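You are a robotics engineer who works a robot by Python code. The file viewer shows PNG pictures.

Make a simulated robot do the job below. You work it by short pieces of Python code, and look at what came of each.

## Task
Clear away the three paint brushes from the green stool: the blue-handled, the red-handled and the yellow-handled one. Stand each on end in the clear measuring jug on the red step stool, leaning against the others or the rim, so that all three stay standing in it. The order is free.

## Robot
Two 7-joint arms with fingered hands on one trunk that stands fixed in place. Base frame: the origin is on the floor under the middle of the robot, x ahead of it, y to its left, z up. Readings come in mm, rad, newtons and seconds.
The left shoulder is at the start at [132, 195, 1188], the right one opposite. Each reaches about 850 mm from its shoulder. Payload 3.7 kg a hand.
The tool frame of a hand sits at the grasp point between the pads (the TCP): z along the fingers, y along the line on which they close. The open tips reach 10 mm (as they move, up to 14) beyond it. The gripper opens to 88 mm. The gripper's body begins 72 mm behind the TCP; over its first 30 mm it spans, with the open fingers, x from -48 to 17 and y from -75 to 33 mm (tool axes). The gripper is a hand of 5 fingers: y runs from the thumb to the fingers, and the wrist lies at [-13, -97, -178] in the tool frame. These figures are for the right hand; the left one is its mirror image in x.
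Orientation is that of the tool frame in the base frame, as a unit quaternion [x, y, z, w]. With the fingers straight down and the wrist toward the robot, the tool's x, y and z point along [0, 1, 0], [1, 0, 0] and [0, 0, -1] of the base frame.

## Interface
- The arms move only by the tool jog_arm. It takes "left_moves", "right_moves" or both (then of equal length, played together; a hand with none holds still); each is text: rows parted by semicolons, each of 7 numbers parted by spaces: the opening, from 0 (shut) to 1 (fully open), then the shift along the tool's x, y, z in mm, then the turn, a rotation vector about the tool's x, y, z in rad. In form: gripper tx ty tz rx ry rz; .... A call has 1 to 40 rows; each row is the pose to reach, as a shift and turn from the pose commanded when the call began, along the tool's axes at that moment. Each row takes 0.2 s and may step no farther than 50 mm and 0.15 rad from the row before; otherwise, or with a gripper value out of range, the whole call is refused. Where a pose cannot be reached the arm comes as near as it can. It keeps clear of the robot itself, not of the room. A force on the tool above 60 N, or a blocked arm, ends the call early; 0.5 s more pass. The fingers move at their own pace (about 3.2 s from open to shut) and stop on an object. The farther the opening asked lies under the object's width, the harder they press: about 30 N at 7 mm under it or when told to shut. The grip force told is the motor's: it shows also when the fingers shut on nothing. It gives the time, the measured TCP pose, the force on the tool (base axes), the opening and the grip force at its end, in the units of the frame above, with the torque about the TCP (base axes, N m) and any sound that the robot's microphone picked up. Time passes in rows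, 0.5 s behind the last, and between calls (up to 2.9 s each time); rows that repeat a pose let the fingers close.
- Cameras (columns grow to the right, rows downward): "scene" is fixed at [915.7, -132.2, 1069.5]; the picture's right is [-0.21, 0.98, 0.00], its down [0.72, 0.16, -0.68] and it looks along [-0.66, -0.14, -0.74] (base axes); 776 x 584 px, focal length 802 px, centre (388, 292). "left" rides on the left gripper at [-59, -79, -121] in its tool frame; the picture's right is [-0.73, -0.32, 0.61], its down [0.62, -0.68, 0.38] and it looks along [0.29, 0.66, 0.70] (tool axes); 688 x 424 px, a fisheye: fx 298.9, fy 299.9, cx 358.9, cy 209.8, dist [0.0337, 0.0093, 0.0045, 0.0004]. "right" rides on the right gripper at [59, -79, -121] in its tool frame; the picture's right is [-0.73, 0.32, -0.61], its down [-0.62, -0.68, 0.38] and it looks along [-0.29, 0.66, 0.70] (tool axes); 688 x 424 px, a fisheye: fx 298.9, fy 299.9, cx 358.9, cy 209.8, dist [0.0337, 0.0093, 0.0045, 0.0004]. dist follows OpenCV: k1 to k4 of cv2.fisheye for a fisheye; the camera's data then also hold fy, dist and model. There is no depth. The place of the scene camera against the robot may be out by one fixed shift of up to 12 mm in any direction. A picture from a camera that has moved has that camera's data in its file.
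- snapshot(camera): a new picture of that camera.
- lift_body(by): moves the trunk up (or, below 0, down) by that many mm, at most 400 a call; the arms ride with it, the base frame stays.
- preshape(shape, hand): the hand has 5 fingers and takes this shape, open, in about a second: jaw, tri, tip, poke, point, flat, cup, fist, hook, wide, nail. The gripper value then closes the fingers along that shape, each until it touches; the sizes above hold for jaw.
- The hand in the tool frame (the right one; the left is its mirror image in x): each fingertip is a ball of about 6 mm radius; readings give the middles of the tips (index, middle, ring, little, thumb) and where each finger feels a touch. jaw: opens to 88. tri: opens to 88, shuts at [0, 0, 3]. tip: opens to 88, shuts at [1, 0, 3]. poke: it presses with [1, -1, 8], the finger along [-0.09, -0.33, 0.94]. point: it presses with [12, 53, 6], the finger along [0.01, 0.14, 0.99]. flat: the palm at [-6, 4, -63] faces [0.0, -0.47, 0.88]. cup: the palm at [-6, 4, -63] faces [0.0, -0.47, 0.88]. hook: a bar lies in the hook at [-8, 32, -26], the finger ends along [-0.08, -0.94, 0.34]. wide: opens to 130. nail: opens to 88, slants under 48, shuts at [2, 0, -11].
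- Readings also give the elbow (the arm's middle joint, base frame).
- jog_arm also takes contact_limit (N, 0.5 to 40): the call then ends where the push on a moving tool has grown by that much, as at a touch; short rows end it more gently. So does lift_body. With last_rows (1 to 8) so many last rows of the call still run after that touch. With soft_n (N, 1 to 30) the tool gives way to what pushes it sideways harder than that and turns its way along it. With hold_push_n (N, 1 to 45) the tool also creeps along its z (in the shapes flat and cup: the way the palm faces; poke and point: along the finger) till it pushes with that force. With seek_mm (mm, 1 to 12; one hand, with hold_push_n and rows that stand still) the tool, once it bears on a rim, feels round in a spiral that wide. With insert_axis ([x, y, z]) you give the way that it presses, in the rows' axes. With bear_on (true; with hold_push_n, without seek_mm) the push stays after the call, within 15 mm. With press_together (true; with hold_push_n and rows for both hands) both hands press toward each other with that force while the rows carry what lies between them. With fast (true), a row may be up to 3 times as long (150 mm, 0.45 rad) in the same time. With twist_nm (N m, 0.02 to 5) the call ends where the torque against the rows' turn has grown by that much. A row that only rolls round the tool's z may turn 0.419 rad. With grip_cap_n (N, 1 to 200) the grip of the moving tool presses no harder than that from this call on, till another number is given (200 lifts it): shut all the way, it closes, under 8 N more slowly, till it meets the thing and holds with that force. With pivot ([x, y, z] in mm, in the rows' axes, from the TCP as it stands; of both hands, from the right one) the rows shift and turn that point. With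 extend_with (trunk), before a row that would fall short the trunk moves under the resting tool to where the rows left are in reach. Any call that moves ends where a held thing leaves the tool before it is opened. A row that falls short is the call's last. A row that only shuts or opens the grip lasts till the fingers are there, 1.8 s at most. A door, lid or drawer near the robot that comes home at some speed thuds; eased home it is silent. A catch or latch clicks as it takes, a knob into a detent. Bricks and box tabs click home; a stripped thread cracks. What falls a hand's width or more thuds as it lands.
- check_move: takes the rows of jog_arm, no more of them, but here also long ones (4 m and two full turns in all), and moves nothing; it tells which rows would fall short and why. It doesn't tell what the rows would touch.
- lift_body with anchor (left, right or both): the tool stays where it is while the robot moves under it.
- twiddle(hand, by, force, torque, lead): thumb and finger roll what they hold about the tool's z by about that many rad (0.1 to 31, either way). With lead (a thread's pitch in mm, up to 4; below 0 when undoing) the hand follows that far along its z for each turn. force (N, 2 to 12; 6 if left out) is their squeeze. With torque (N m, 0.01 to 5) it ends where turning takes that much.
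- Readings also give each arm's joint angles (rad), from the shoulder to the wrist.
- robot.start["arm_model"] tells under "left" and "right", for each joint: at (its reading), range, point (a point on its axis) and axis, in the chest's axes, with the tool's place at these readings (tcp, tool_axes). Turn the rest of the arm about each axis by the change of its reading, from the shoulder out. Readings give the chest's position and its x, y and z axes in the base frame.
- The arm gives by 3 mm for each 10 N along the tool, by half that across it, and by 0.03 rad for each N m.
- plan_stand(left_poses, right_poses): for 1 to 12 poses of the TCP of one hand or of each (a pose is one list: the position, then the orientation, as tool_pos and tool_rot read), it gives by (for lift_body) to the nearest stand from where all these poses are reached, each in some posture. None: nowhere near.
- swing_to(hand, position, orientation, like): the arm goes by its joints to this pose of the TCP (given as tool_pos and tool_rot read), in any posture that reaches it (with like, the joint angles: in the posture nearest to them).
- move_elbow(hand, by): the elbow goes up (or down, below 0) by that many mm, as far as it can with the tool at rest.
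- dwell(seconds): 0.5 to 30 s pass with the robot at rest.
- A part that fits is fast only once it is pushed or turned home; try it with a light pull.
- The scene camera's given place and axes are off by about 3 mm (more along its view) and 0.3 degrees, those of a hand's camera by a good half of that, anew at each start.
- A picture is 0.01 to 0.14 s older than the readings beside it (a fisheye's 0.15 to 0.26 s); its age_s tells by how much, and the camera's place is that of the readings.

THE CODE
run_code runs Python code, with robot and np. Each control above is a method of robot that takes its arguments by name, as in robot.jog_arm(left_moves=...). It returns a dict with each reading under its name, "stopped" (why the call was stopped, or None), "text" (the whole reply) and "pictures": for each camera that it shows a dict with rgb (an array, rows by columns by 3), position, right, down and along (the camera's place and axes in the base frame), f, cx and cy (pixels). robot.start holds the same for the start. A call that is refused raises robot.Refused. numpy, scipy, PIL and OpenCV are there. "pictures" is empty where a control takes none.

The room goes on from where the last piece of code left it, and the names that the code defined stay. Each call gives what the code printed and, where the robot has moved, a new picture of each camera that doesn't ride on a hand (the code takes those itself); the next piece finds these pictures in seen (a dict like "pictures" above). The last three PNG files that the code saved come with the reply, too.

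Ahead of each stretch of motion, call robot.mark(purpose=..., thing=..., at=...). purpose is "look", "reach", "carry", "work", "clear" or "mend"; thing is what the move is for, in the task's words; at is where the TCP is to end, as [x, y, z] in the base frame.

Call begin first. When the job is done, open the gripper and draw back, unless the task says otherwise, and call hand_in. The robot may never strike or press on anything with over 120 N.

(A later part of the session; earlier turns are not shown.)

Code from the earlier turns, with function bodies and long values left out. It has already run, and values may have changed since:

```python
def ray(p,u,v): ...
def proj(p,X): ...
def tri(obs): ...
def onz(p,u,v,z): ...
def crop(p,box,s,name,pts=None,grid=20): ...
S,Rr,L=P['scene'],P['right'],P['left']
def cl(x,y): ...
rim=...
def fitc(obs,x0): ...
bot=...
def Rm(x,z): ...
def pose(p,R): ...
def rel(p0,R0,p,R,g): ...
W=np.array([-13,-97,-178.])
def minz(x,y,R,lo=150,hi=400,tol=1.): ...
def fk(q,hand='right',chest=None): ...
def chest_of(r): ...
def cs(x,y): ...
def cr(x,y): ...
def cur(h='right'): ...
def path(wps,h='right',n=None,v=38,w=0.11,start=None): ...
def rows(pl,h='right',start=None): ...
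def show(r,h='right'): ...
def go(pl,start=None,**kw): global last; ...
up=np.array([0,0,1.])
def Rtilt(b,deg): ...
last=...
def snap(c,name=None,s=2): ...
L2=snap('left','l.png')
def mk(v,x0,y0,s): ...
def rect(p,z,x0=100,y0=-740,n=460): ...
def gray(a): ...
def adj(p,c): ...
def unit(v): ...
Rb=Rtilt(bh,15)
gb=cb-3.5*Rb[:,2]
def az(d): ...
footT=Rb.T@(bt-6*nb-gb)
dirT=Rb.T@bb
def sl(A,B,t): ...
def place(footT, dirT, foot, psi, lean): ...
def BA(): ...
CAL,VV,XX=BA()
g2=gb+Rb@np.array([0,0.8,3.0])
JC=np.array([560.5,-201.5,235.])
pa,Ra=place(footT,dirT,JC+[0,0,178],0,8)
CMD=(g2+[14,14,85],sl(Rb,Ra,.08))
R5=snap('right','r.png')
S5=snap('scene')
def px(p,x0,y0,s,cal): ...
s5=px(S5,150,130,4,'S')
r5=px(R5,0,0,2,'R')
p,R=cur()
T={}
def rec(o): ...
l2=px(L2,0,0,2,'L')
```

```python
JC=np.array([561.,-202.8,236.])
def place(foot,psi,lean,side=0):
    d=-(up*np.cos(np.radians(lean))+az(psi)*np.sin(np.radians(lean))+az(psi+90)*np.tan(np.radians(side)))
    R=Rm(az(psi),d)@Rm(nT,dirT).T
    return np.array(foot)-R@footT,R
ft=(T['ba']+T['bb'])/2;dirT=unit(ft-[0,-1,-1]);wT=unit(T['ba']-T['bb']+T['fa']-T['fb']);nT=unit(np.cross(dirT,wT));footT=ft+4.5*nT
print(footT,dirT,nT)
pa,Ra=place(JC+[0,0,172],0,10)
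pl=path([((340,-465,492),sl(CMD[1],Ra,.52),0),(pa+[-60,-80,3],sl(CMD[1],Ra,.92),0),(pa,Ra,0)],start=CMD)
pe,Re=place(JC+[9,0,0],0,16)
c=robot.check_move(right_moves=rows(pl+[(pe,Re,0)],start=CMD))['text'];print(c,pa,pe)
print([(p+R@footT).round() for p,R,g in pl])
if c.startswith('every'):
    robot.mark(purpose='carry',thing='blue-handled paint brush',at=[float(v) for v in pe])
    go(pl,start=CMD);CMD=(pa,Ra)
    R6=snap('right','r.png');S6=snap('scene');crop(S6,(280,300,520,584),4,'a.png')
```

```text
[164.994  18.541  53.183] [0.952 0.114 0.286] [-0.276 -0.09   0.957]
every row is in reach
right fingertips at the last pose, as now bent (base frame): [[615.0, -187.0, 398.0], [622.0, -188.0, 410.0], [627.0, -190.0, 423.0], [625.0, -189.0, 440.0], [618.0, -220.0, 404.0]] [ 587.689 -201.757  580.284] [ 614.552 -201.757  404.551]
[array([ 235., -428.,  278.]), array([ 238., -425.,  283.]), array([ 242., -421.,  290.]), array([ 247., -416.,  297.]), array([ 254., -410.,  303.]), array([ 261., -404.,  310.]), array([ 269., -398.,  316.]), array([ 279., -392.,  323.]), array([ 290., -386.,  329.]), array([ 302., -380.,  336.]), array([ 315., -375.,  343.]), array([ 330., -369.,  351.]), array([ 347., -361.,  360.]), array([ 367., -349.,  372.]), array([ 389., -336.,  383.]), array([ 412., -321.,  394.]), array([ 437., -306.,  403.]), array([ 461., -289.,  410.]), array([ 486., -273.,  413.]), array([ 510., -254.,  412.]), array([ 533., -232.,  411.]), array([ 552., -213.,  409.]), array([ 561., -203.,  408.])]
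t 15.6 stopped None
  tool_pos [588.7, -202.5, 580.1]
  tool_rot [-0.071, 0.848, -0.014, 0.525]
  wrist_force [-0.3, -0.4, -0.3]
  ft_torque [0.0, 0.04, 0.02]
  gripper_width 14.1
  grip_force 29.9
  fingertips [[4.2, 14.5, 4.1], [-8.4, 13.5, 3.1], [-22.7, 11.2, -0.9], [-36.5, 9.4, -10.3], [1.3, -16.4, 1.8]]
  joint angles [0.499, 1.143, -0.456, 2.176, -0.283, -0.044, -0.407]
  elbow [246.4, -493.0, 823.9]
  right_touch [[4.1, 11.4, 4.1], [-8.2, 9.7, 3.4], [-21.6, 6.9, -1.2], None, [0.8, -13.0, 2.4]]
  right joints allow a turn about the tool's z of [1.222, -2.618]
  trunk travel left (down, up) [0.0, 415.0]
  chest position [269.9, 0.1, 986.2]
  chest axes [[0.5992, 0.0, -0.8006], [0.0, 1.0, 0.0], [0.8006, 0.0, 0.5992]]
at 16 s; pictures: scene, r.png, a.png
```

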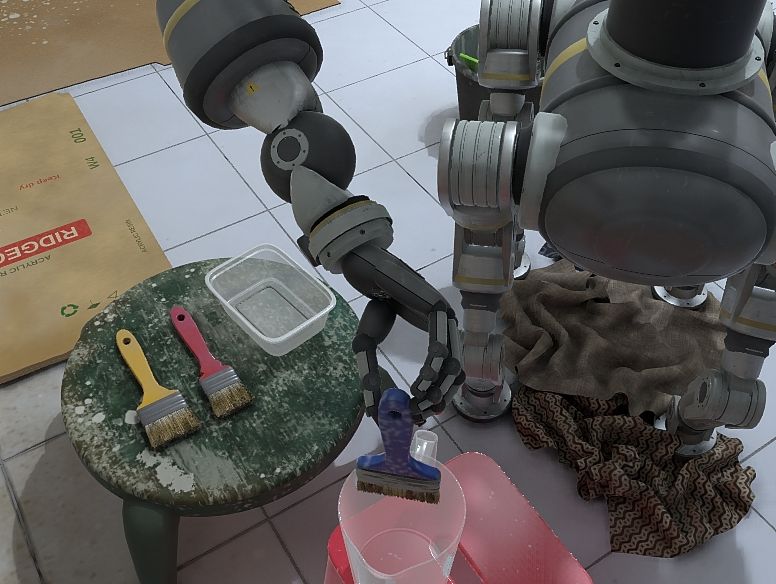

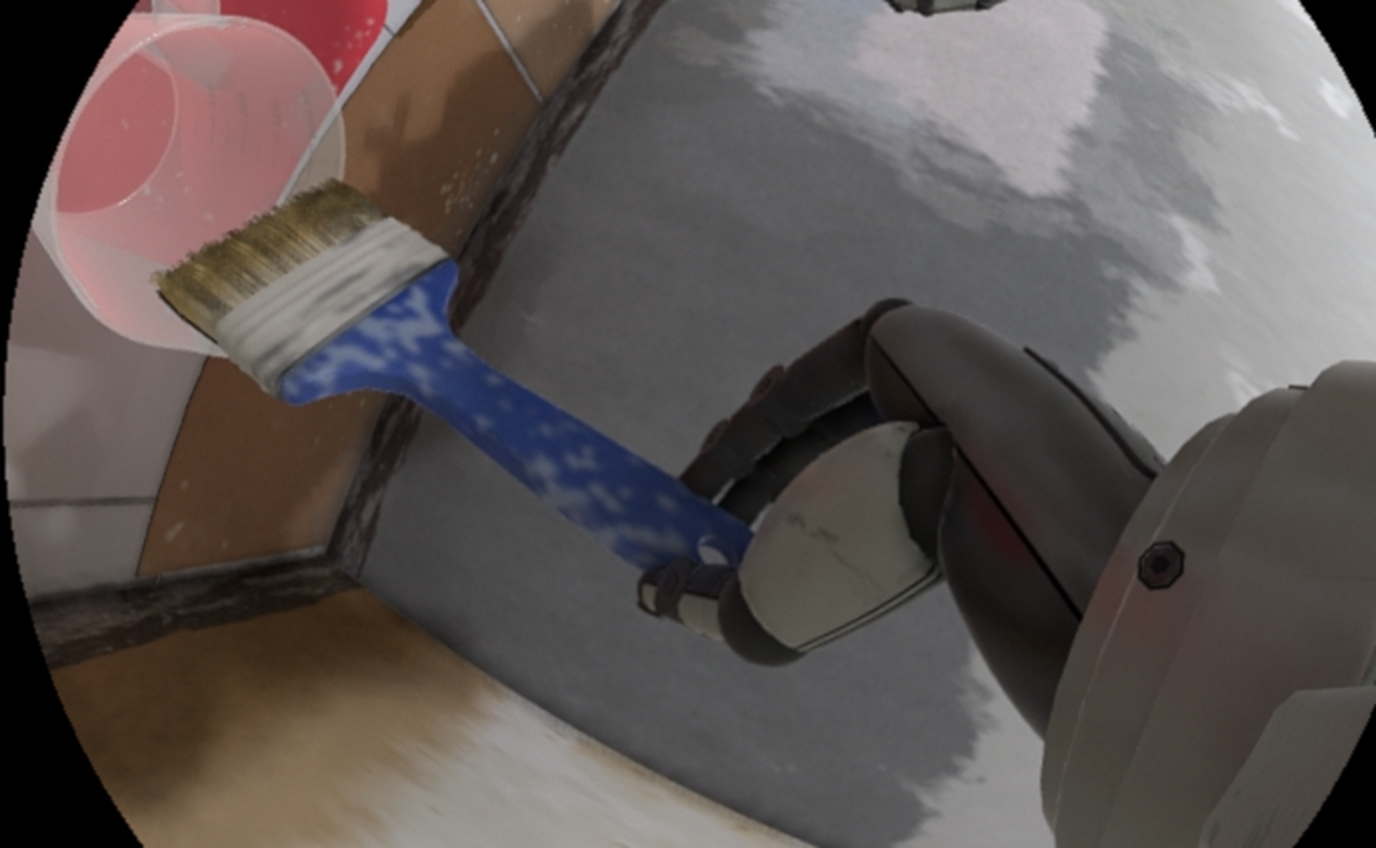

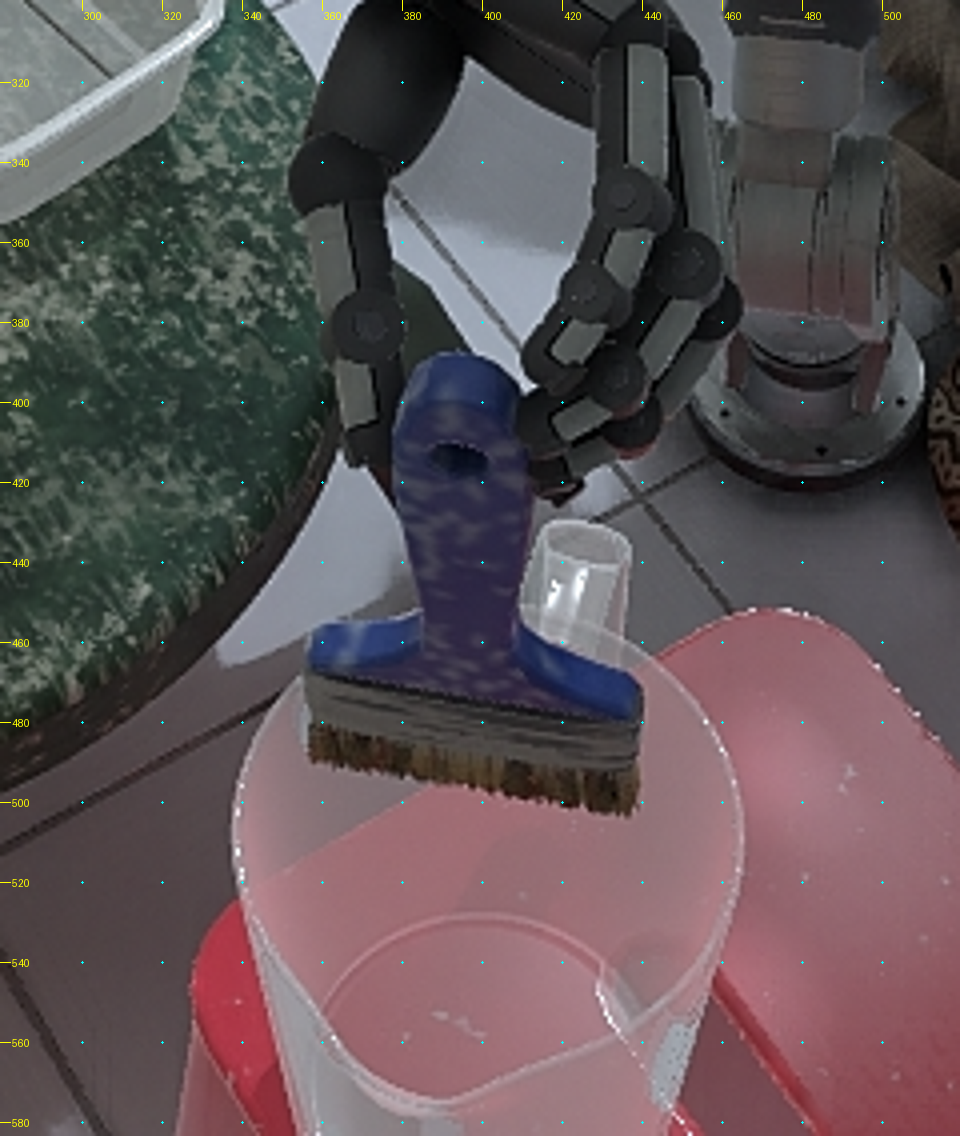

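```python
s6=px(S6,280,300,4,'S');r6=px(R6,0,0,2,'R');p,R=cur()
for k,o in {'fa':[s6(640,688),r6(449,258)],'fb':[s6(312,634),r6(278,380)],'ba':[s6(637,785),r6(337,177)],'bb':[s6(314,727),r6(153,277)]}.items():
    X,e=tri(o);T[k]=R.T@(X-p);print(k,X,e,T[k])
ft=(T['ba']+T['bb'])/2;dirT=unit(ft-[0,-1,-1]);wT=unit(T['ba']-T['bb']+T['fa']-T['fb']);nT=unit(np.cross(dirT,wT));footT=ft+4*nT
print(footT,dirT,nT,p+R@footT)
th=np.arange(0,360,15)
ring=[np.array([561.2,-202.5,382])+59.6*az(a) for a in th]+[np.array([561,-203,236])+46*az(a) for a in th]
crop(adj(R6,CAL['R']),(0,0,240,210),5,'b.png',pts=ring+[p+R@footT])
crop(adj(S6,CAL['S']),(320,420,490,584),6,'a.png',pts=ring+[p+R@footT])
```

```text
fa [ 569.6 -170.   467.9] [1.4, 1.4] [103.67   45.208  34.91 ]
fb [ 572.2 -240.   469.4] [1.0, 1.0] [110.655 -24.481  33.001]
ba [ 559.1 -169.4  408. ] [1.0, 1.0] [161.412  52.8    52.425]
bb [ 561.5 -244.4  409.9] [1.3, 1.3] [168.806 -21.855  49.905]
[163.927  15.237  54.979] [0.949 0.095 0.3  ] [-0.295 -0.059  0.954] [ 564.247 -206.779  408.313]
at 16 s; pictures: b.png, a.png
```

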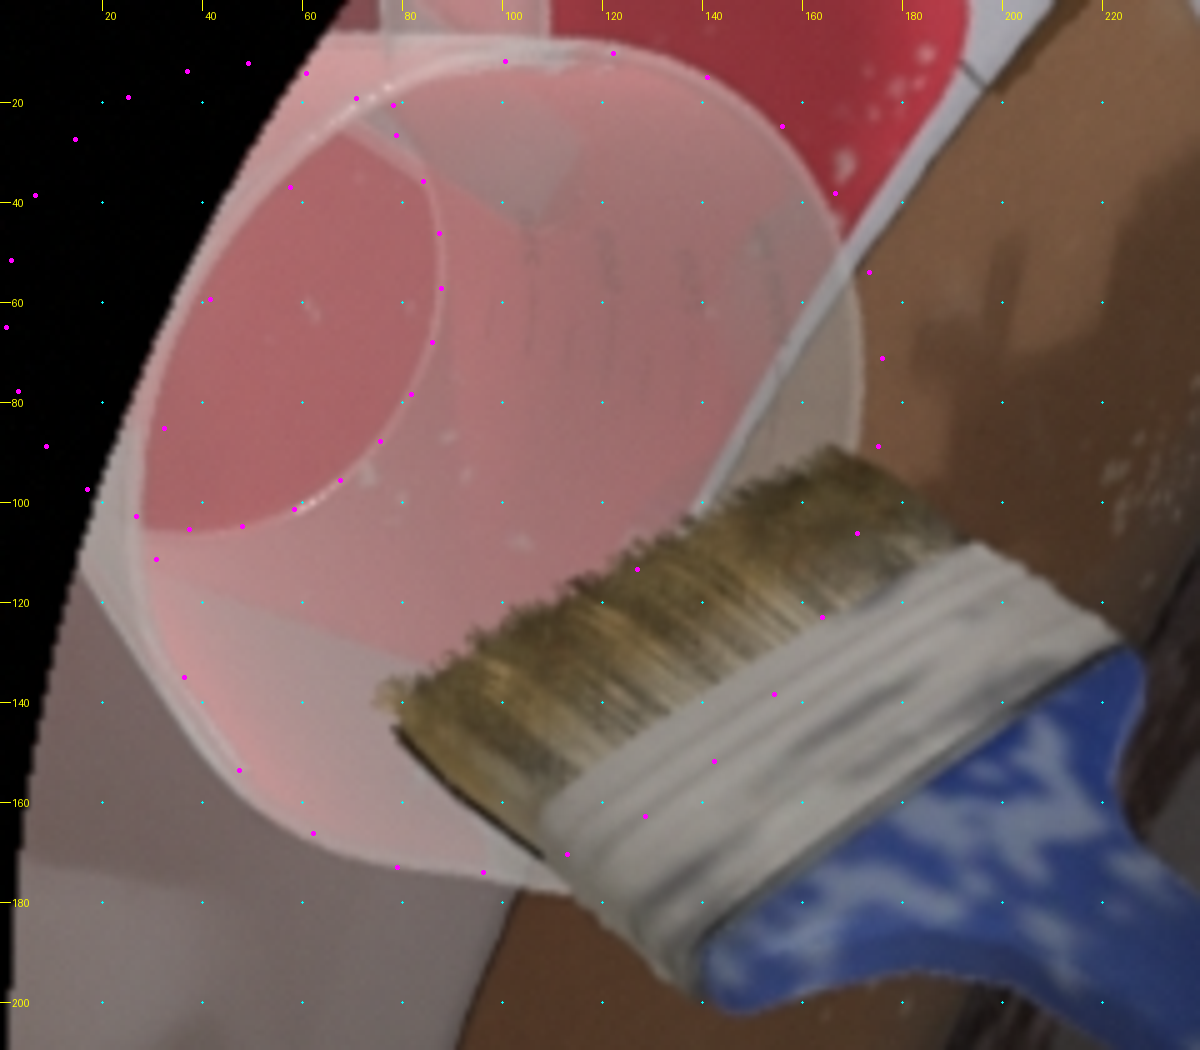

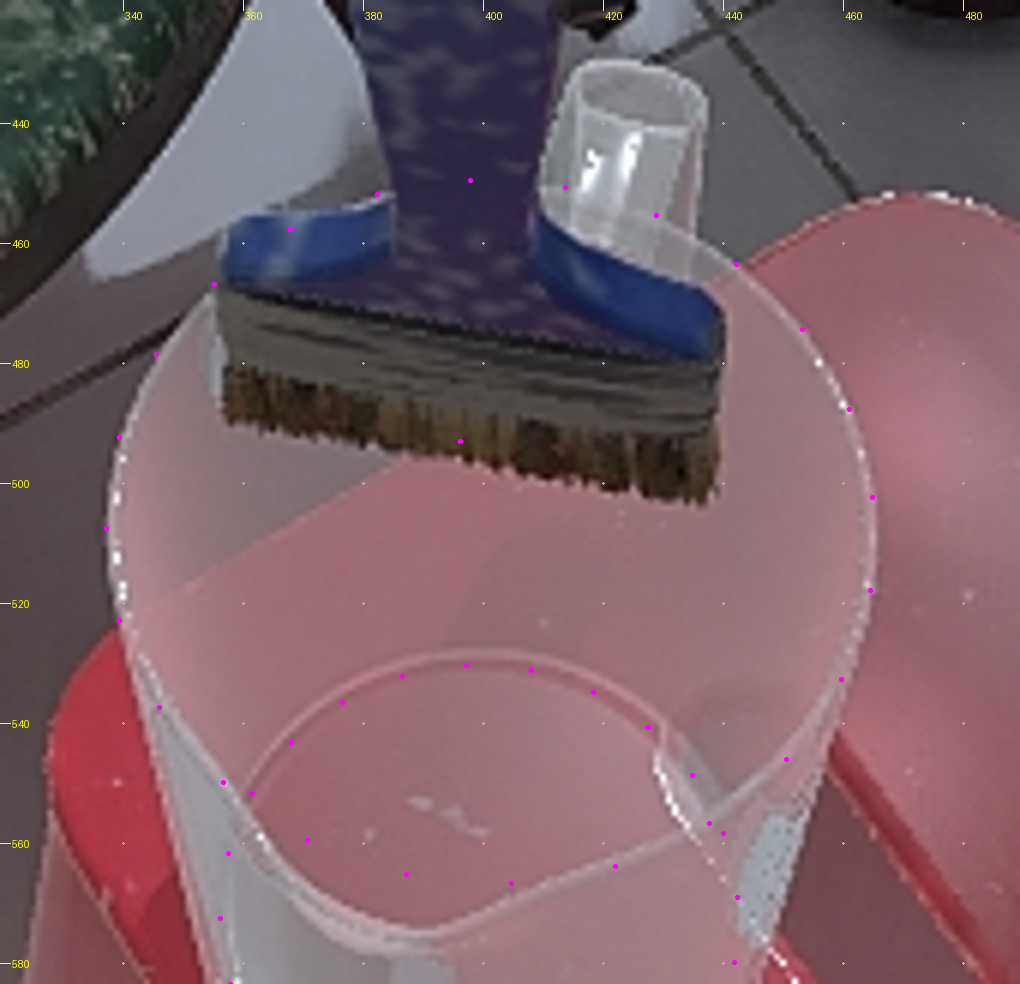

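```python
p1,R1=place(JC+[13,0,13],-1,15);pe,Re=place(JC+[13,0,-4],-1,15);print(p1,pe)
robot.mark(purpose='carry',thing='blue-handled paint brush',at=[float(v) for v in pe])
go(path([(p1,R1,0)],start=CMD,v=25),start=CMD);CMD=(p1,R1)
if not last['stopped']:
    go([(p1+(pe-p1)*k/6,Re,0) for k in range(1,7)],start=CMD,contact_limit=2)
R7=snap('right','r.png');S7=snap('scene');crop(S7,(280,380,520,584),4,'a.png');L7=snap('left');crop(L7,(400,0,600,140),5,'b.png')
```

```text
[ 615.928 -202.51   417.431] [ 615.928 -202.51   400.431]
t 17.8 stopped None
  tool_pos [616.9, -202.2, 418.9]
  tool_rot [-0.044, 0.875, -0.017, 0.482]
  wrist_force [-0.3, 0.7, -1.1]
  ft_torque [0.04, 0.02, -0.02]
  gripper_width 14.1
  grip_force 29.5
  fingertips [[4.2, 14.5, 4.1], [-8.4, 13.5, 3.1], [-24.0, 11.3, -0.9], [-36.5, 9.4, -10.3], [-0.3, -16.9, 2.3]]
  joint angles [0.801, 0.815, -0.735, 1.587, -0.325, 0.171, -0.443]
  elbow [273.3, -419.6, 726.8]
  right_touch [[4.7, 12.4, 4.3], [-9.2, 11.6, 2.6], [-22.4, 8.1, 0.2], None, [-0.3, -14.0, 1.8]]
  right joints allow a turn about the tool's z of [1.222, -4.014]
  trunk travel left (down, up) [0.0, 415.0]
  chest position [269.9, 0.1, 986.2]
  chest axes [[0.5992, 0.0, -0.8006], [0.0, 1.0, 0.0], [0.8006, 0.0, 0.5992]]
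t 19.4 stopped stopped in row 5 (right hand): the force on the tool changed by as much as was asked; the commanded pose now lies on the row's line, as far along as the tool got
  tool_pos [616.9, -203.8, 407.5]
  tool_rot [-0.043, 0.875, -0.018, 0.481]
  wrist_force [1.1, -0.2, 0.7]
  ft_torque [0.06, 0.02, 0.0]
  gripper_width 14.1
  grip_force 30.4
  fingertips [[4.2, 14.5, 4.1], [-8.4, 13.5, 3.1], [-24.0, 11.3, -0.9], [-36.5, 9.4, -10.3], [-0.8, -17.0, 1.8]]
  joint angles [0.806, 0.789, -0.731, 1.538, -0.33, 0.201, -0.454]
  elbow [276.2, -419.2, 719.5]
  right_touch [[3.2, 12.3, 4.1], [-8.4, 11.3, 3.1], [-23.0, 7.5, 0.2], None, [-0.2, -13.5, 2.7]]
  right joints allow a turn about the tool's z of [1.222, -4.014]
  trunk travel left (down, up) [0.0, 416.0]
  chest position [269.9, 0.1, 986.2]
  chest axes [[0.5992, 0.0, -0.8006], [0.0, 1.0, 0.0], [0.8006, 0.0, 0.5992]]
  stopped in row 5 (right hand) the force on the tool changed by as much as was asked; the commanded pose now lies on the row's line, as far along as the tool got
at 19 s; pictures: scene, r.png, a.png, b.png
```

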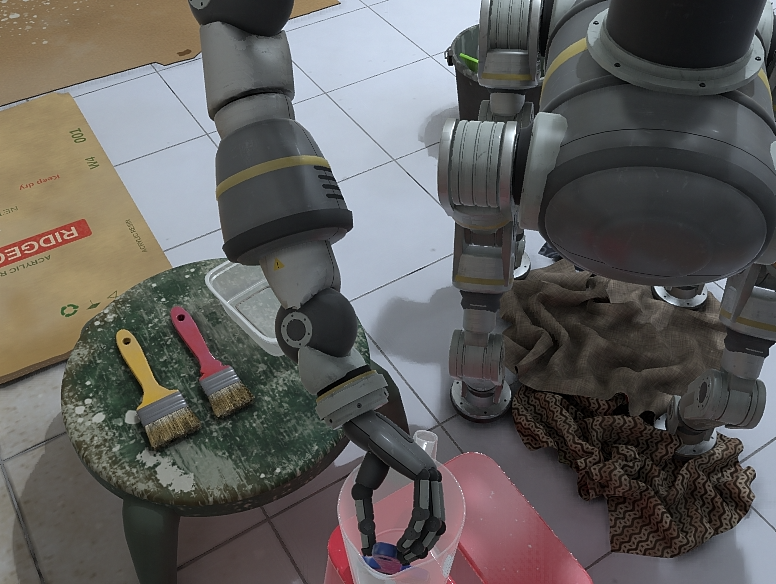

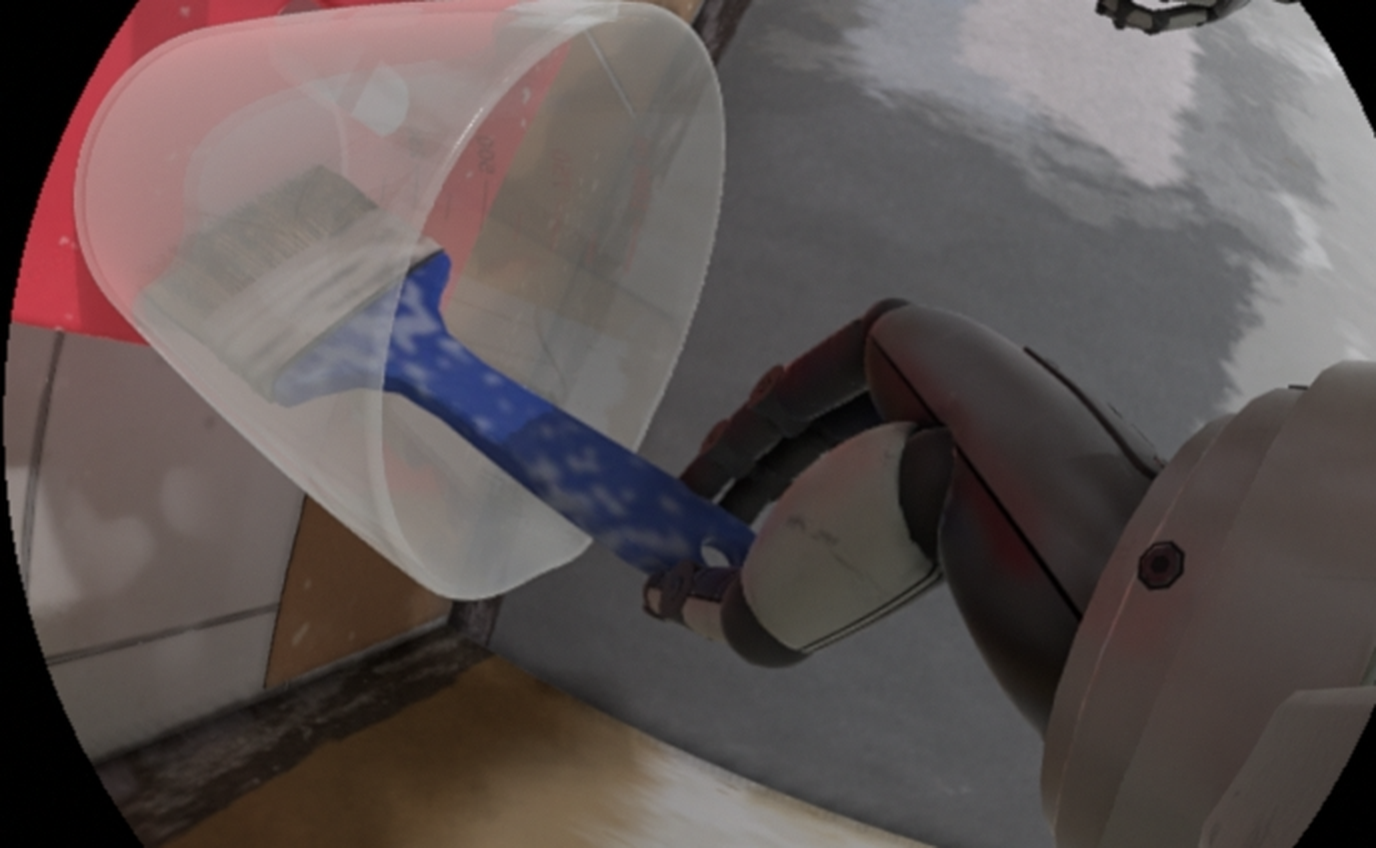

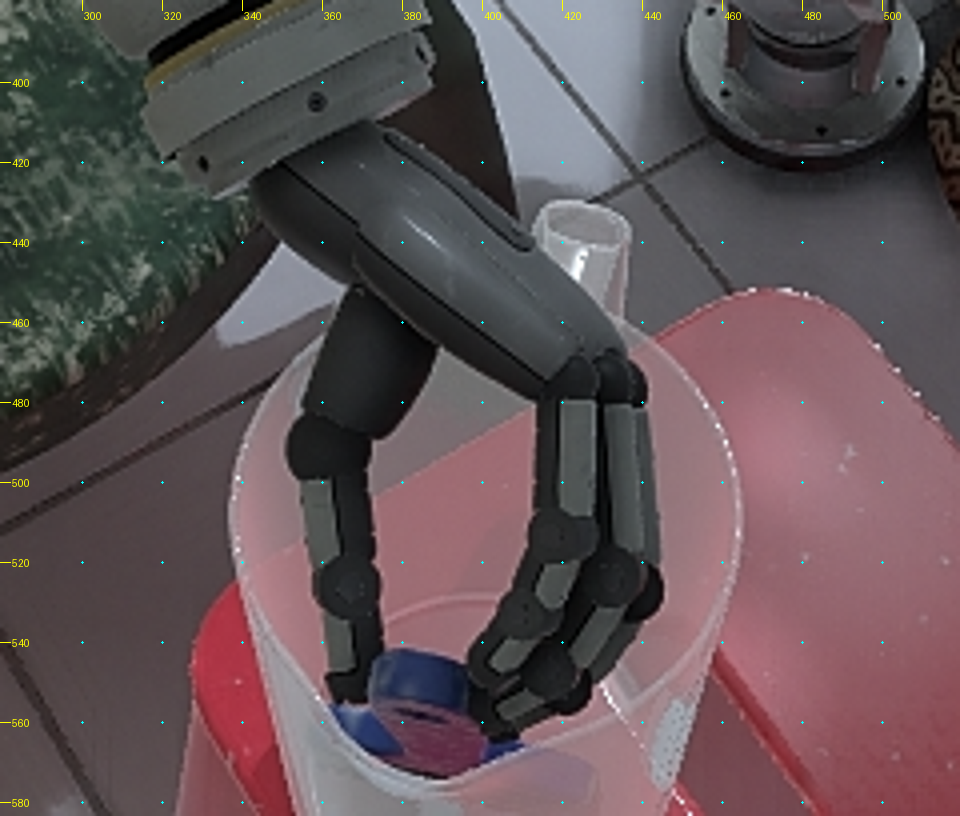

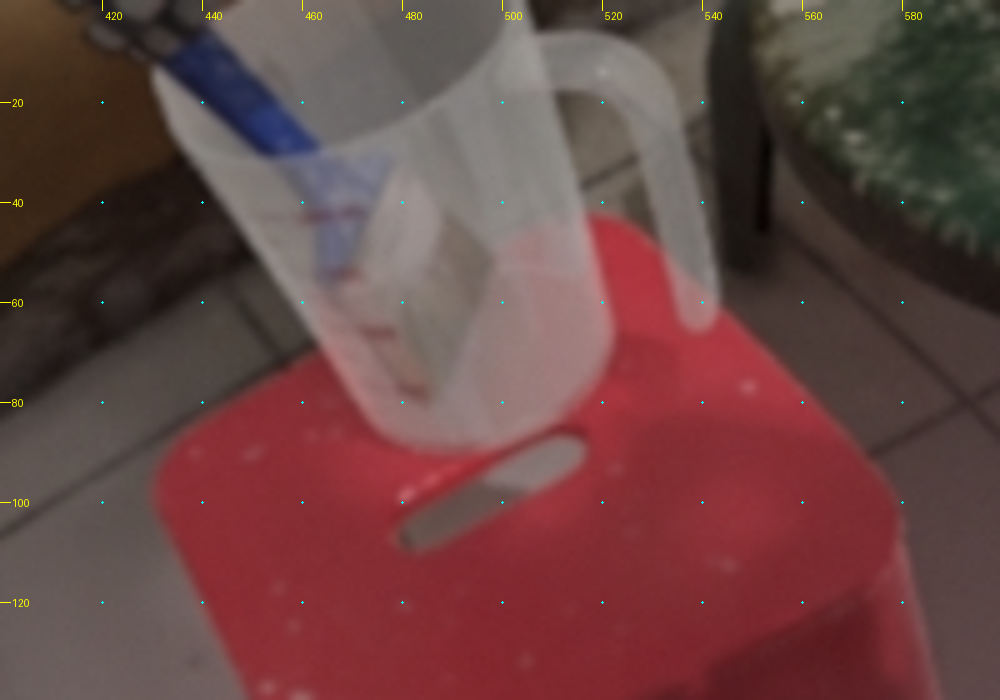

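```python
p,R=cur()
robot.mark(purpose='clear',thing='blue-handled paint brush',at=[float(v) for v in p])
go([(p,R,.47)])
R8=snap('right','r.png');S8=snap('scene');crop(S8,(280,380,520,584),4,'a.png')
yf=np.mean([XX['yfer_'+k] for k in 'abcd'],0);rf=np.mean([XX['rfer_'+k] for k in 'abcd'],0)
by=unit((yf-XX['yhole'])*[1,1,0]);br=unit((rf-XX['rhole'])*[1,1,0])
Rg=Rtilt(br,13);gr=rf+br*7;gr[2]=211.5
p,R=cur();pre=gr-Rg[:,2]*45
pl=path([(p+[-55,-10,55],sl(R,Rg,.05),.5),((450,-370,420),sl(R,Rg,.6),.65),(pre+[8,8,50],Rg,.72),(pre,Rg,.72)])
print(len(pl),gr,robot.check_move(right_moves=rows(pl+[(gr,Rg,.72)]))['text'])
for p,R,g in pl: print('   ',p.round(),'cam',(p+R@[59,-79,-121]).round(),'wrist',(p+R@W).round())
```

```text
t 20.8 stopped None
  tool_pos [616.7, -203.8, 407.3]
  tool_rot [-0.044, 0.875, -0.018, 0.481]
  wrist_force [-1.7, -1.2, -0.1]
  ft_torque [0.02, 0.0, 0.0]
  gripper_width 41.1
  grip_force 0.1
  fingertips [[5.3, 26.9, 3.4], [-9.3, 26.6, 3.5], [-23.5, 26.8, -0.8], [-36.1, 28.1, -10.2], [-1.7, -27.6, 1.6]]
  joint angles [0.806, 0.787, -0.731, 1.538, -0.332, 0.199, -0.456]
  elbow [276.2, -419.2, 719.5]
  right joints allow a turn about the tool's z of [1.222, -4.014]
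  trunk travel left (down, up) [0.0, 416.0]
  chest position [269.9, 0.1, 986.2]
  chest axes [[0.5992, 0.0, -0.8006], [0.0, 1.0, 0.0], [0.8006, 0.0, 0.5992]]
27 [ 354.21  -485.326  211.5  ] every row is in reach
right fingertips at the last pose, as now bent (base frame): [[376.0, -502.0, 209.0], [367.0, -511.0, 213.0], [358.0, -521.0, 219.0], [351.0, -529.0, 231.0], [333.0, -467.0, 212.0]]
    [ 605. -205.  421.] cam [ 474. -288.  441.] wrist [ 466. -301.  534.]
    [ 581. -209.  447.] cam [ 447. -286.  468.] wrist [ 439. -300.  560.]
    [ 560. -214.  462.] cam [ 422. -284.  482.] wrist [ 413. -300.  574.]
    [ 546. -222.  462.] cam [ 402. -279.  481.] wrist [ 393. -297.  572.]
    [ 534. -231.  461.] cam [ 385. -274.  480.] wrist [ 376. -295.  570.]
    [ 523. -242.  459.] cam [ 371. -270.  479.] wrist [ 361. -294.  569.]
    [ 514. -254.  457.] cam [ 360. -268.  478.] wrist [ 348. -294.  567.]
    [ 506. -266.  454.] cam [ 351. -266.  477.] wrist [ 338. -295.  565.]
    [ 498. -280.  451.] cam [ 344. -266.  476.] wrist [ 329. -297.  563.]
    [ 491. -294.  447.] cam [ 340. -266.  475.] wrist [ 323. -299.  561.]
    [ 484. -309.  443.] cam [ 337. -267.  475.] wrist [ 318. -301.  559.]
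    [ 477. -323.  438.] cam [ 335. -268.  474.] wrist [ 314. -304.  558.]
    [ 470. -337.  433.] cam [ 335. -270.  474.] wrist [ 311. -307.  556.]
    [ 463. -350.  428.] cam [ 336. -272.  474.] wrist [ 309. -310.  555.]
    [ 455. -363.  423.] cam [ 337. -274.  474.] wrist [ 308. -313.  554.]
    [ 446. -375.  418.] cam [ 338. -277.  473.] wrist [ 306. -316.  552.]
    [ 437. -387.  411.] cam [ 340. -281.  473.] wrist [ 305. -320.  550.]
    [ 428. -399.  403.] cam [ 342. -287.  470.] wrist [ 305. -325.  547.]
    [ 419. -411.  394.] cam [ 345. -294.  467.] wrist [ 305. -331.  543.]
    [ 409. -423.  383.] cam [ 349. -302.  462.] wrist [ 306. -339.  537.]
    [ 400. -434.  371.] cam [ 353. -312.  455.] wrist [ 308. -347.  529.]
    [ 391. -445.  356.] cam [ 357. -322.  447.] wrist [ 310. -356.  520.]
    [ 383. -455.  340.] cam [ 362. -333.  436.] wrist [ 313. -365.  508.]
    [ 375. -464.  322.] cam [ 368. -345.  423.] wrist [ 316. -374.  495.]
    [ 368. -471.  301.] cam [ 372. -356.  406.] wrist [ 319. -383.  478.]
    [ 364. -476.  272.] cam [ 367. -360.  376.] wrist [ 314. -388.  448.]
    [ 361. -478.  255.] cam [ 365. -362.  360.] wrist [ 312. -390.  432.]
at 21 s; pictures: scene, r.png, a.png
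```

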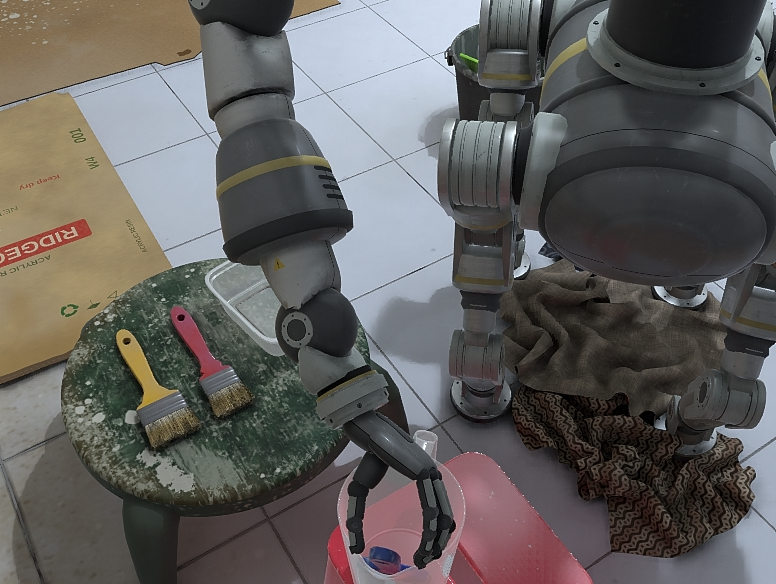

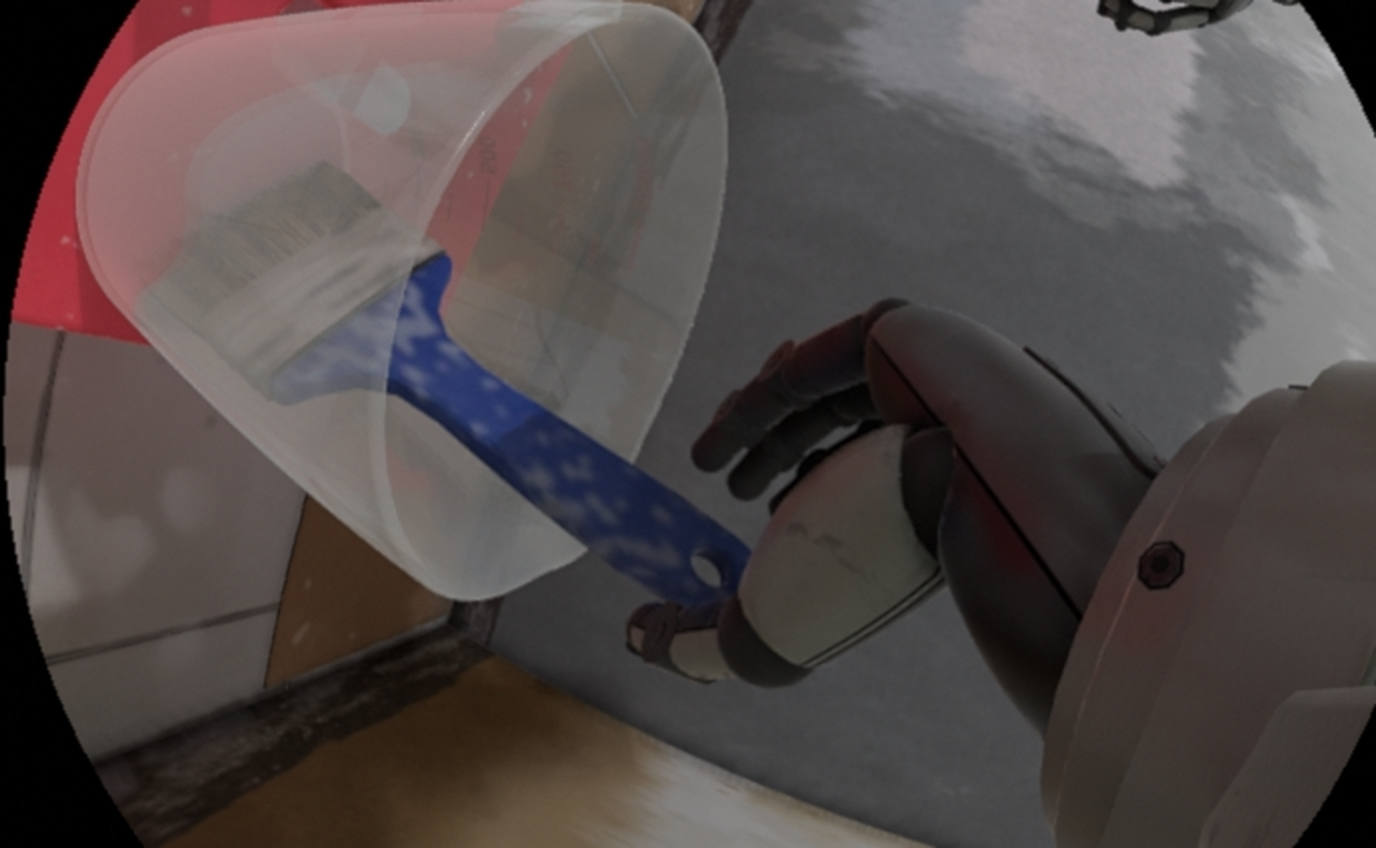

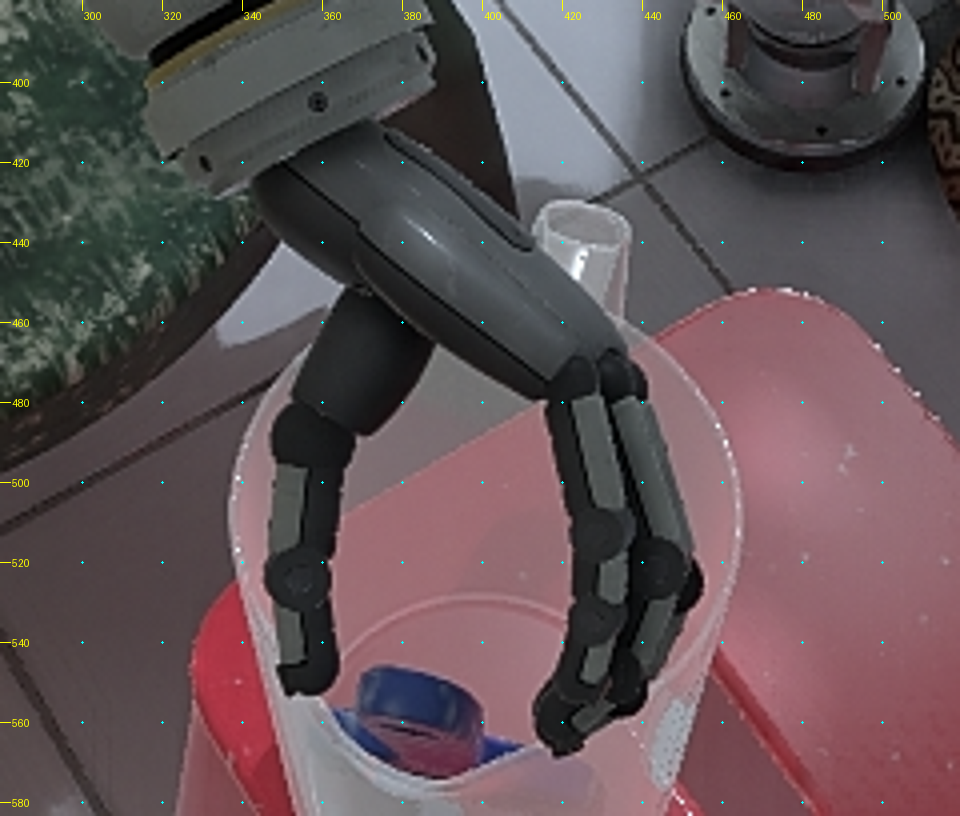

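```python
H8=cur()
gr=rf+br*7-1.5*Rg[:,1];gr[2]=211.5
p,R=cur();pre=gr-Rg[:,2]*32
pl=path([(p+[-55,-10,50],sl(R,Rg,.05),.5),((450,-375,410),sl(R,Rg,.6),.62),(pre+[8,8,50],Rg,.68),(pre,Rg,.68)],w=.125)
robot.mark(purpose='reach',thing='red-handled paint brush',at=[float(v) for v in gr])
go(pl);CMD=(pre,Rg)
R9=snap('right');S9=snap('scene')
def tips(): return [cur()[0]+cur()[1]@np.array(t) for t in last['right_fingertips']]
kp=[XX[k] for k in XX if k[0] in 'ry']
crop(adj(S9,CAL['S']),(130,270,330,460),5,'a.png',pts=tips()+kp)
crop(adj(R9,CAL['R']),(160,100,460,424),4,'b.png',pts=tips()+kp)
```

```text
t 27.8 stopped None
  tool_pos [358.4, -479.0, 244.6]
  tool_rot [0.917, 0.383, -0.107, 0.044]
  wrist_force [-0.1, 0.1, -0.5]
  ft_torque [-0.02, 0.0, 0.0]
  gripper_width 58.2
  grip_force 0.1
  fingertips [[5.0, 34.2, 3.0], [-9.7, 36.4, 3.0], [-23.7, 36.3, 0.5], [-36.8, 37.3, -11.6], [-0.1, -36.1, 2.5]]
  joint angles [0.473, 0.211, 0.33, 1.044, -0.735, -0.304, 1.225]
  elbow [166.0, -274.2, 667.8]
  right joints allow a turn about the tool's z of [0.0, -1.92]
  trunk travel left (down, up) [0.0, 416.0]
  chest position [269.9, 1.1, 987.3]
  chest axes [[0.6002, 0.0, -0.7999], [0.0, 1.0, 0.0], [0.7999, 0.0, 0.6002]]
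at 28 s; pictures: scene, a.png, b.png
```

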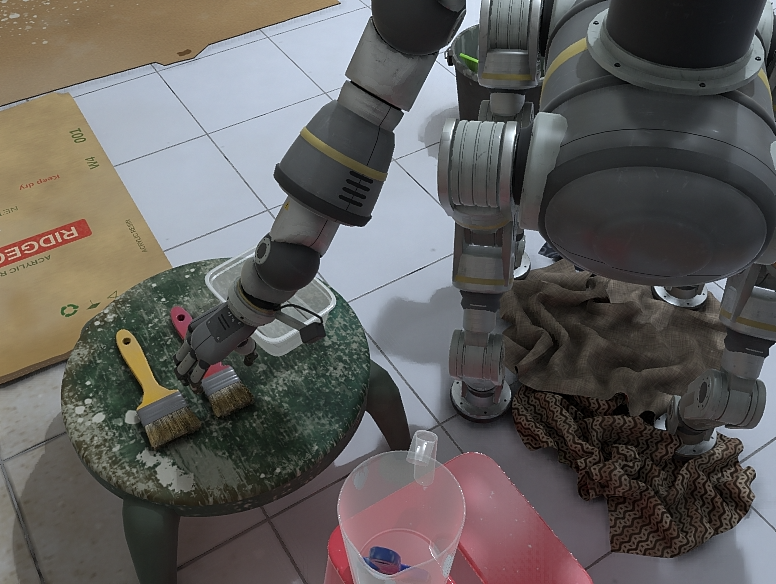

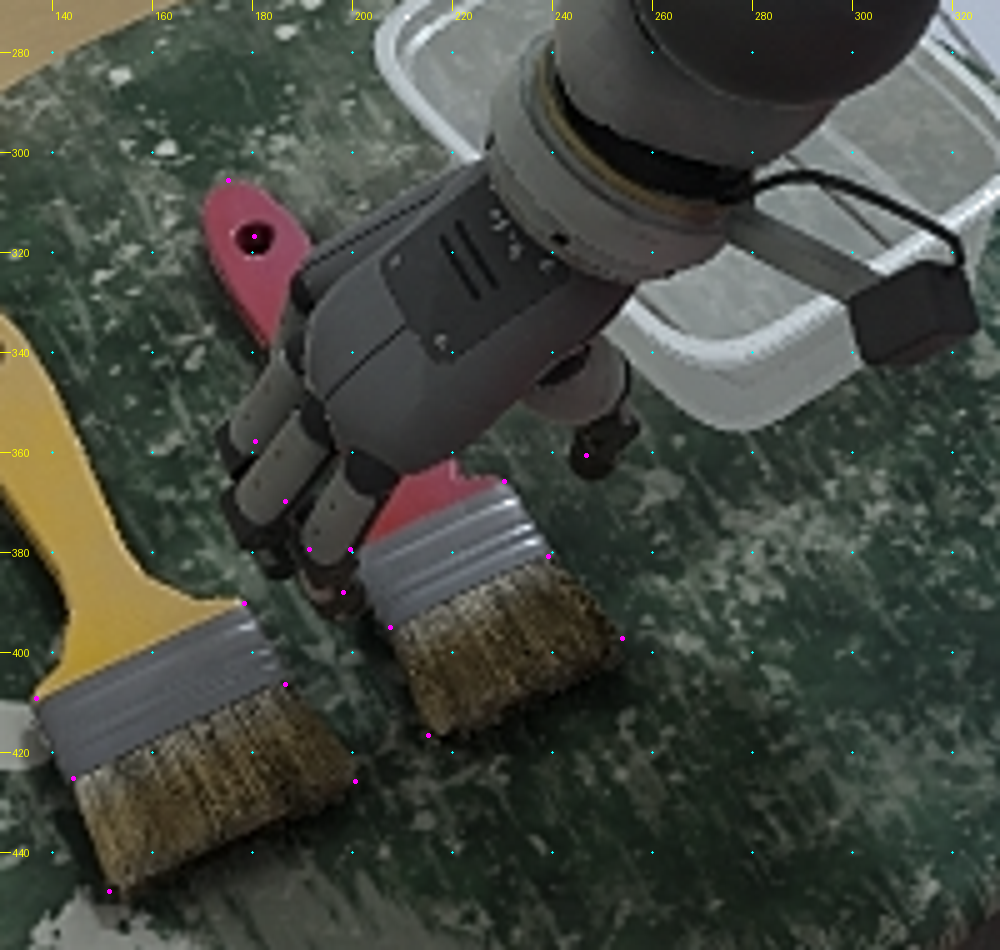

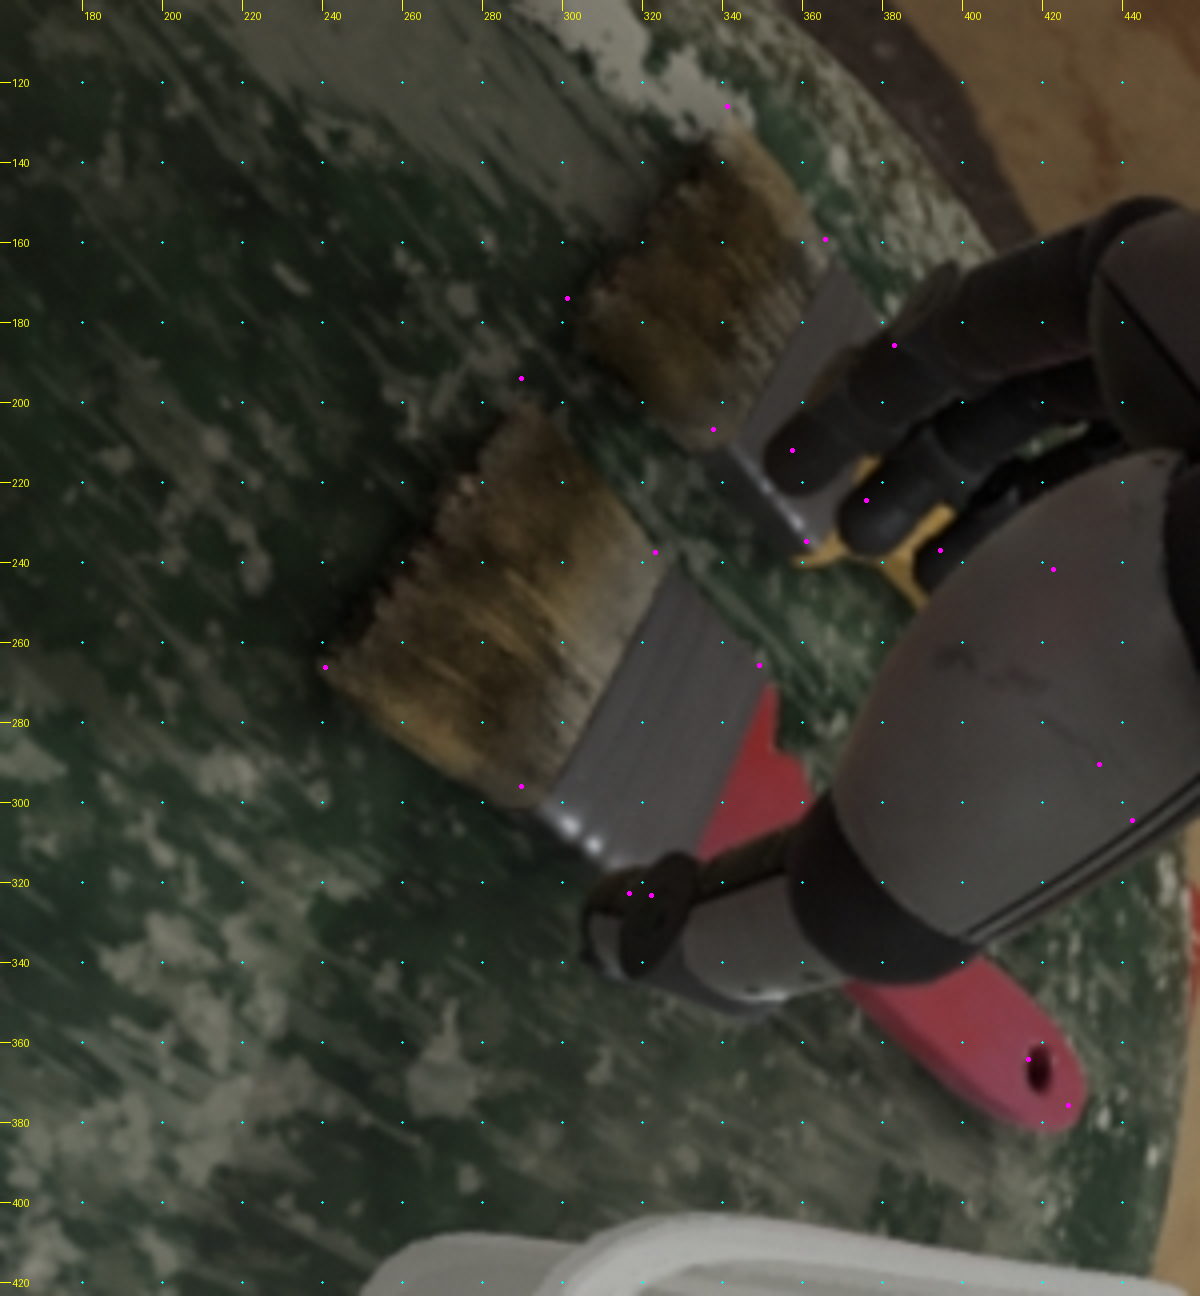

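```python
p,R=cur()
g1=gr+[0,0,-.5]
go([(p+(g1-p)*s,Rg,.68) for s in (.15,.3,.45,.6,.74,.86,.94,1)],contact_limit=3)
R10=snap('right');S10=snap('scene')
crop(adj(S10,CAL['S']),(150,320,290,450),7,'a.png',pts=tips()+kp)
crop(adj(R10,CAL['R']),(200,100,460,400),4,'b.png',pts=tips()+kp)
print(np.array(tips()))
```

```text
t 30.4 stopped None
  tool_pos [352.4, -484.1, 210.5]
  tool_rot [0.918, 0.379, -0.103, 0.045]
  wrist_force [-0.1, -0.5, 1.0]
  ft_torque [0.0, -0.01, 0.02]
  gripper_width 58.2
  grip_force 0.0
  fingertips [[5.0, 34.2, 3.0], [-9.7, 36.4, 3.0], [-23.7, 36.3, 0.5], [-36.8, 37.3, -11.6], [-0.1, -36.1, 2.5]]
  joint angles [0.585, 0.33, 0.065, 0.747, -1.194, -0.312, 1.946]
  elbow [203.4, -303.8, 666.3]
  right joints allow a turn about the tool's z of [0.698, -0.524]
  trunk travel left (down, up) [0.0, 416.0]
  chest position [269.9, 1.1, 987.1]
  chest axes [[0.5999, 0.0, -0.8001], [0.0, 1.0, 0.0], [0.8001, 0.0, 0.5999]]
[[ 379.53  -505.373  206.614]
 [ 370.922 -517.034  209.909]
 [ 361.562 -526.183  215.473]
 [ 355.091 -533.948  230.199]
 [ 326.463 -458.998  207.921]]
at 30 s; pictures: scene, a.png, b.png
```

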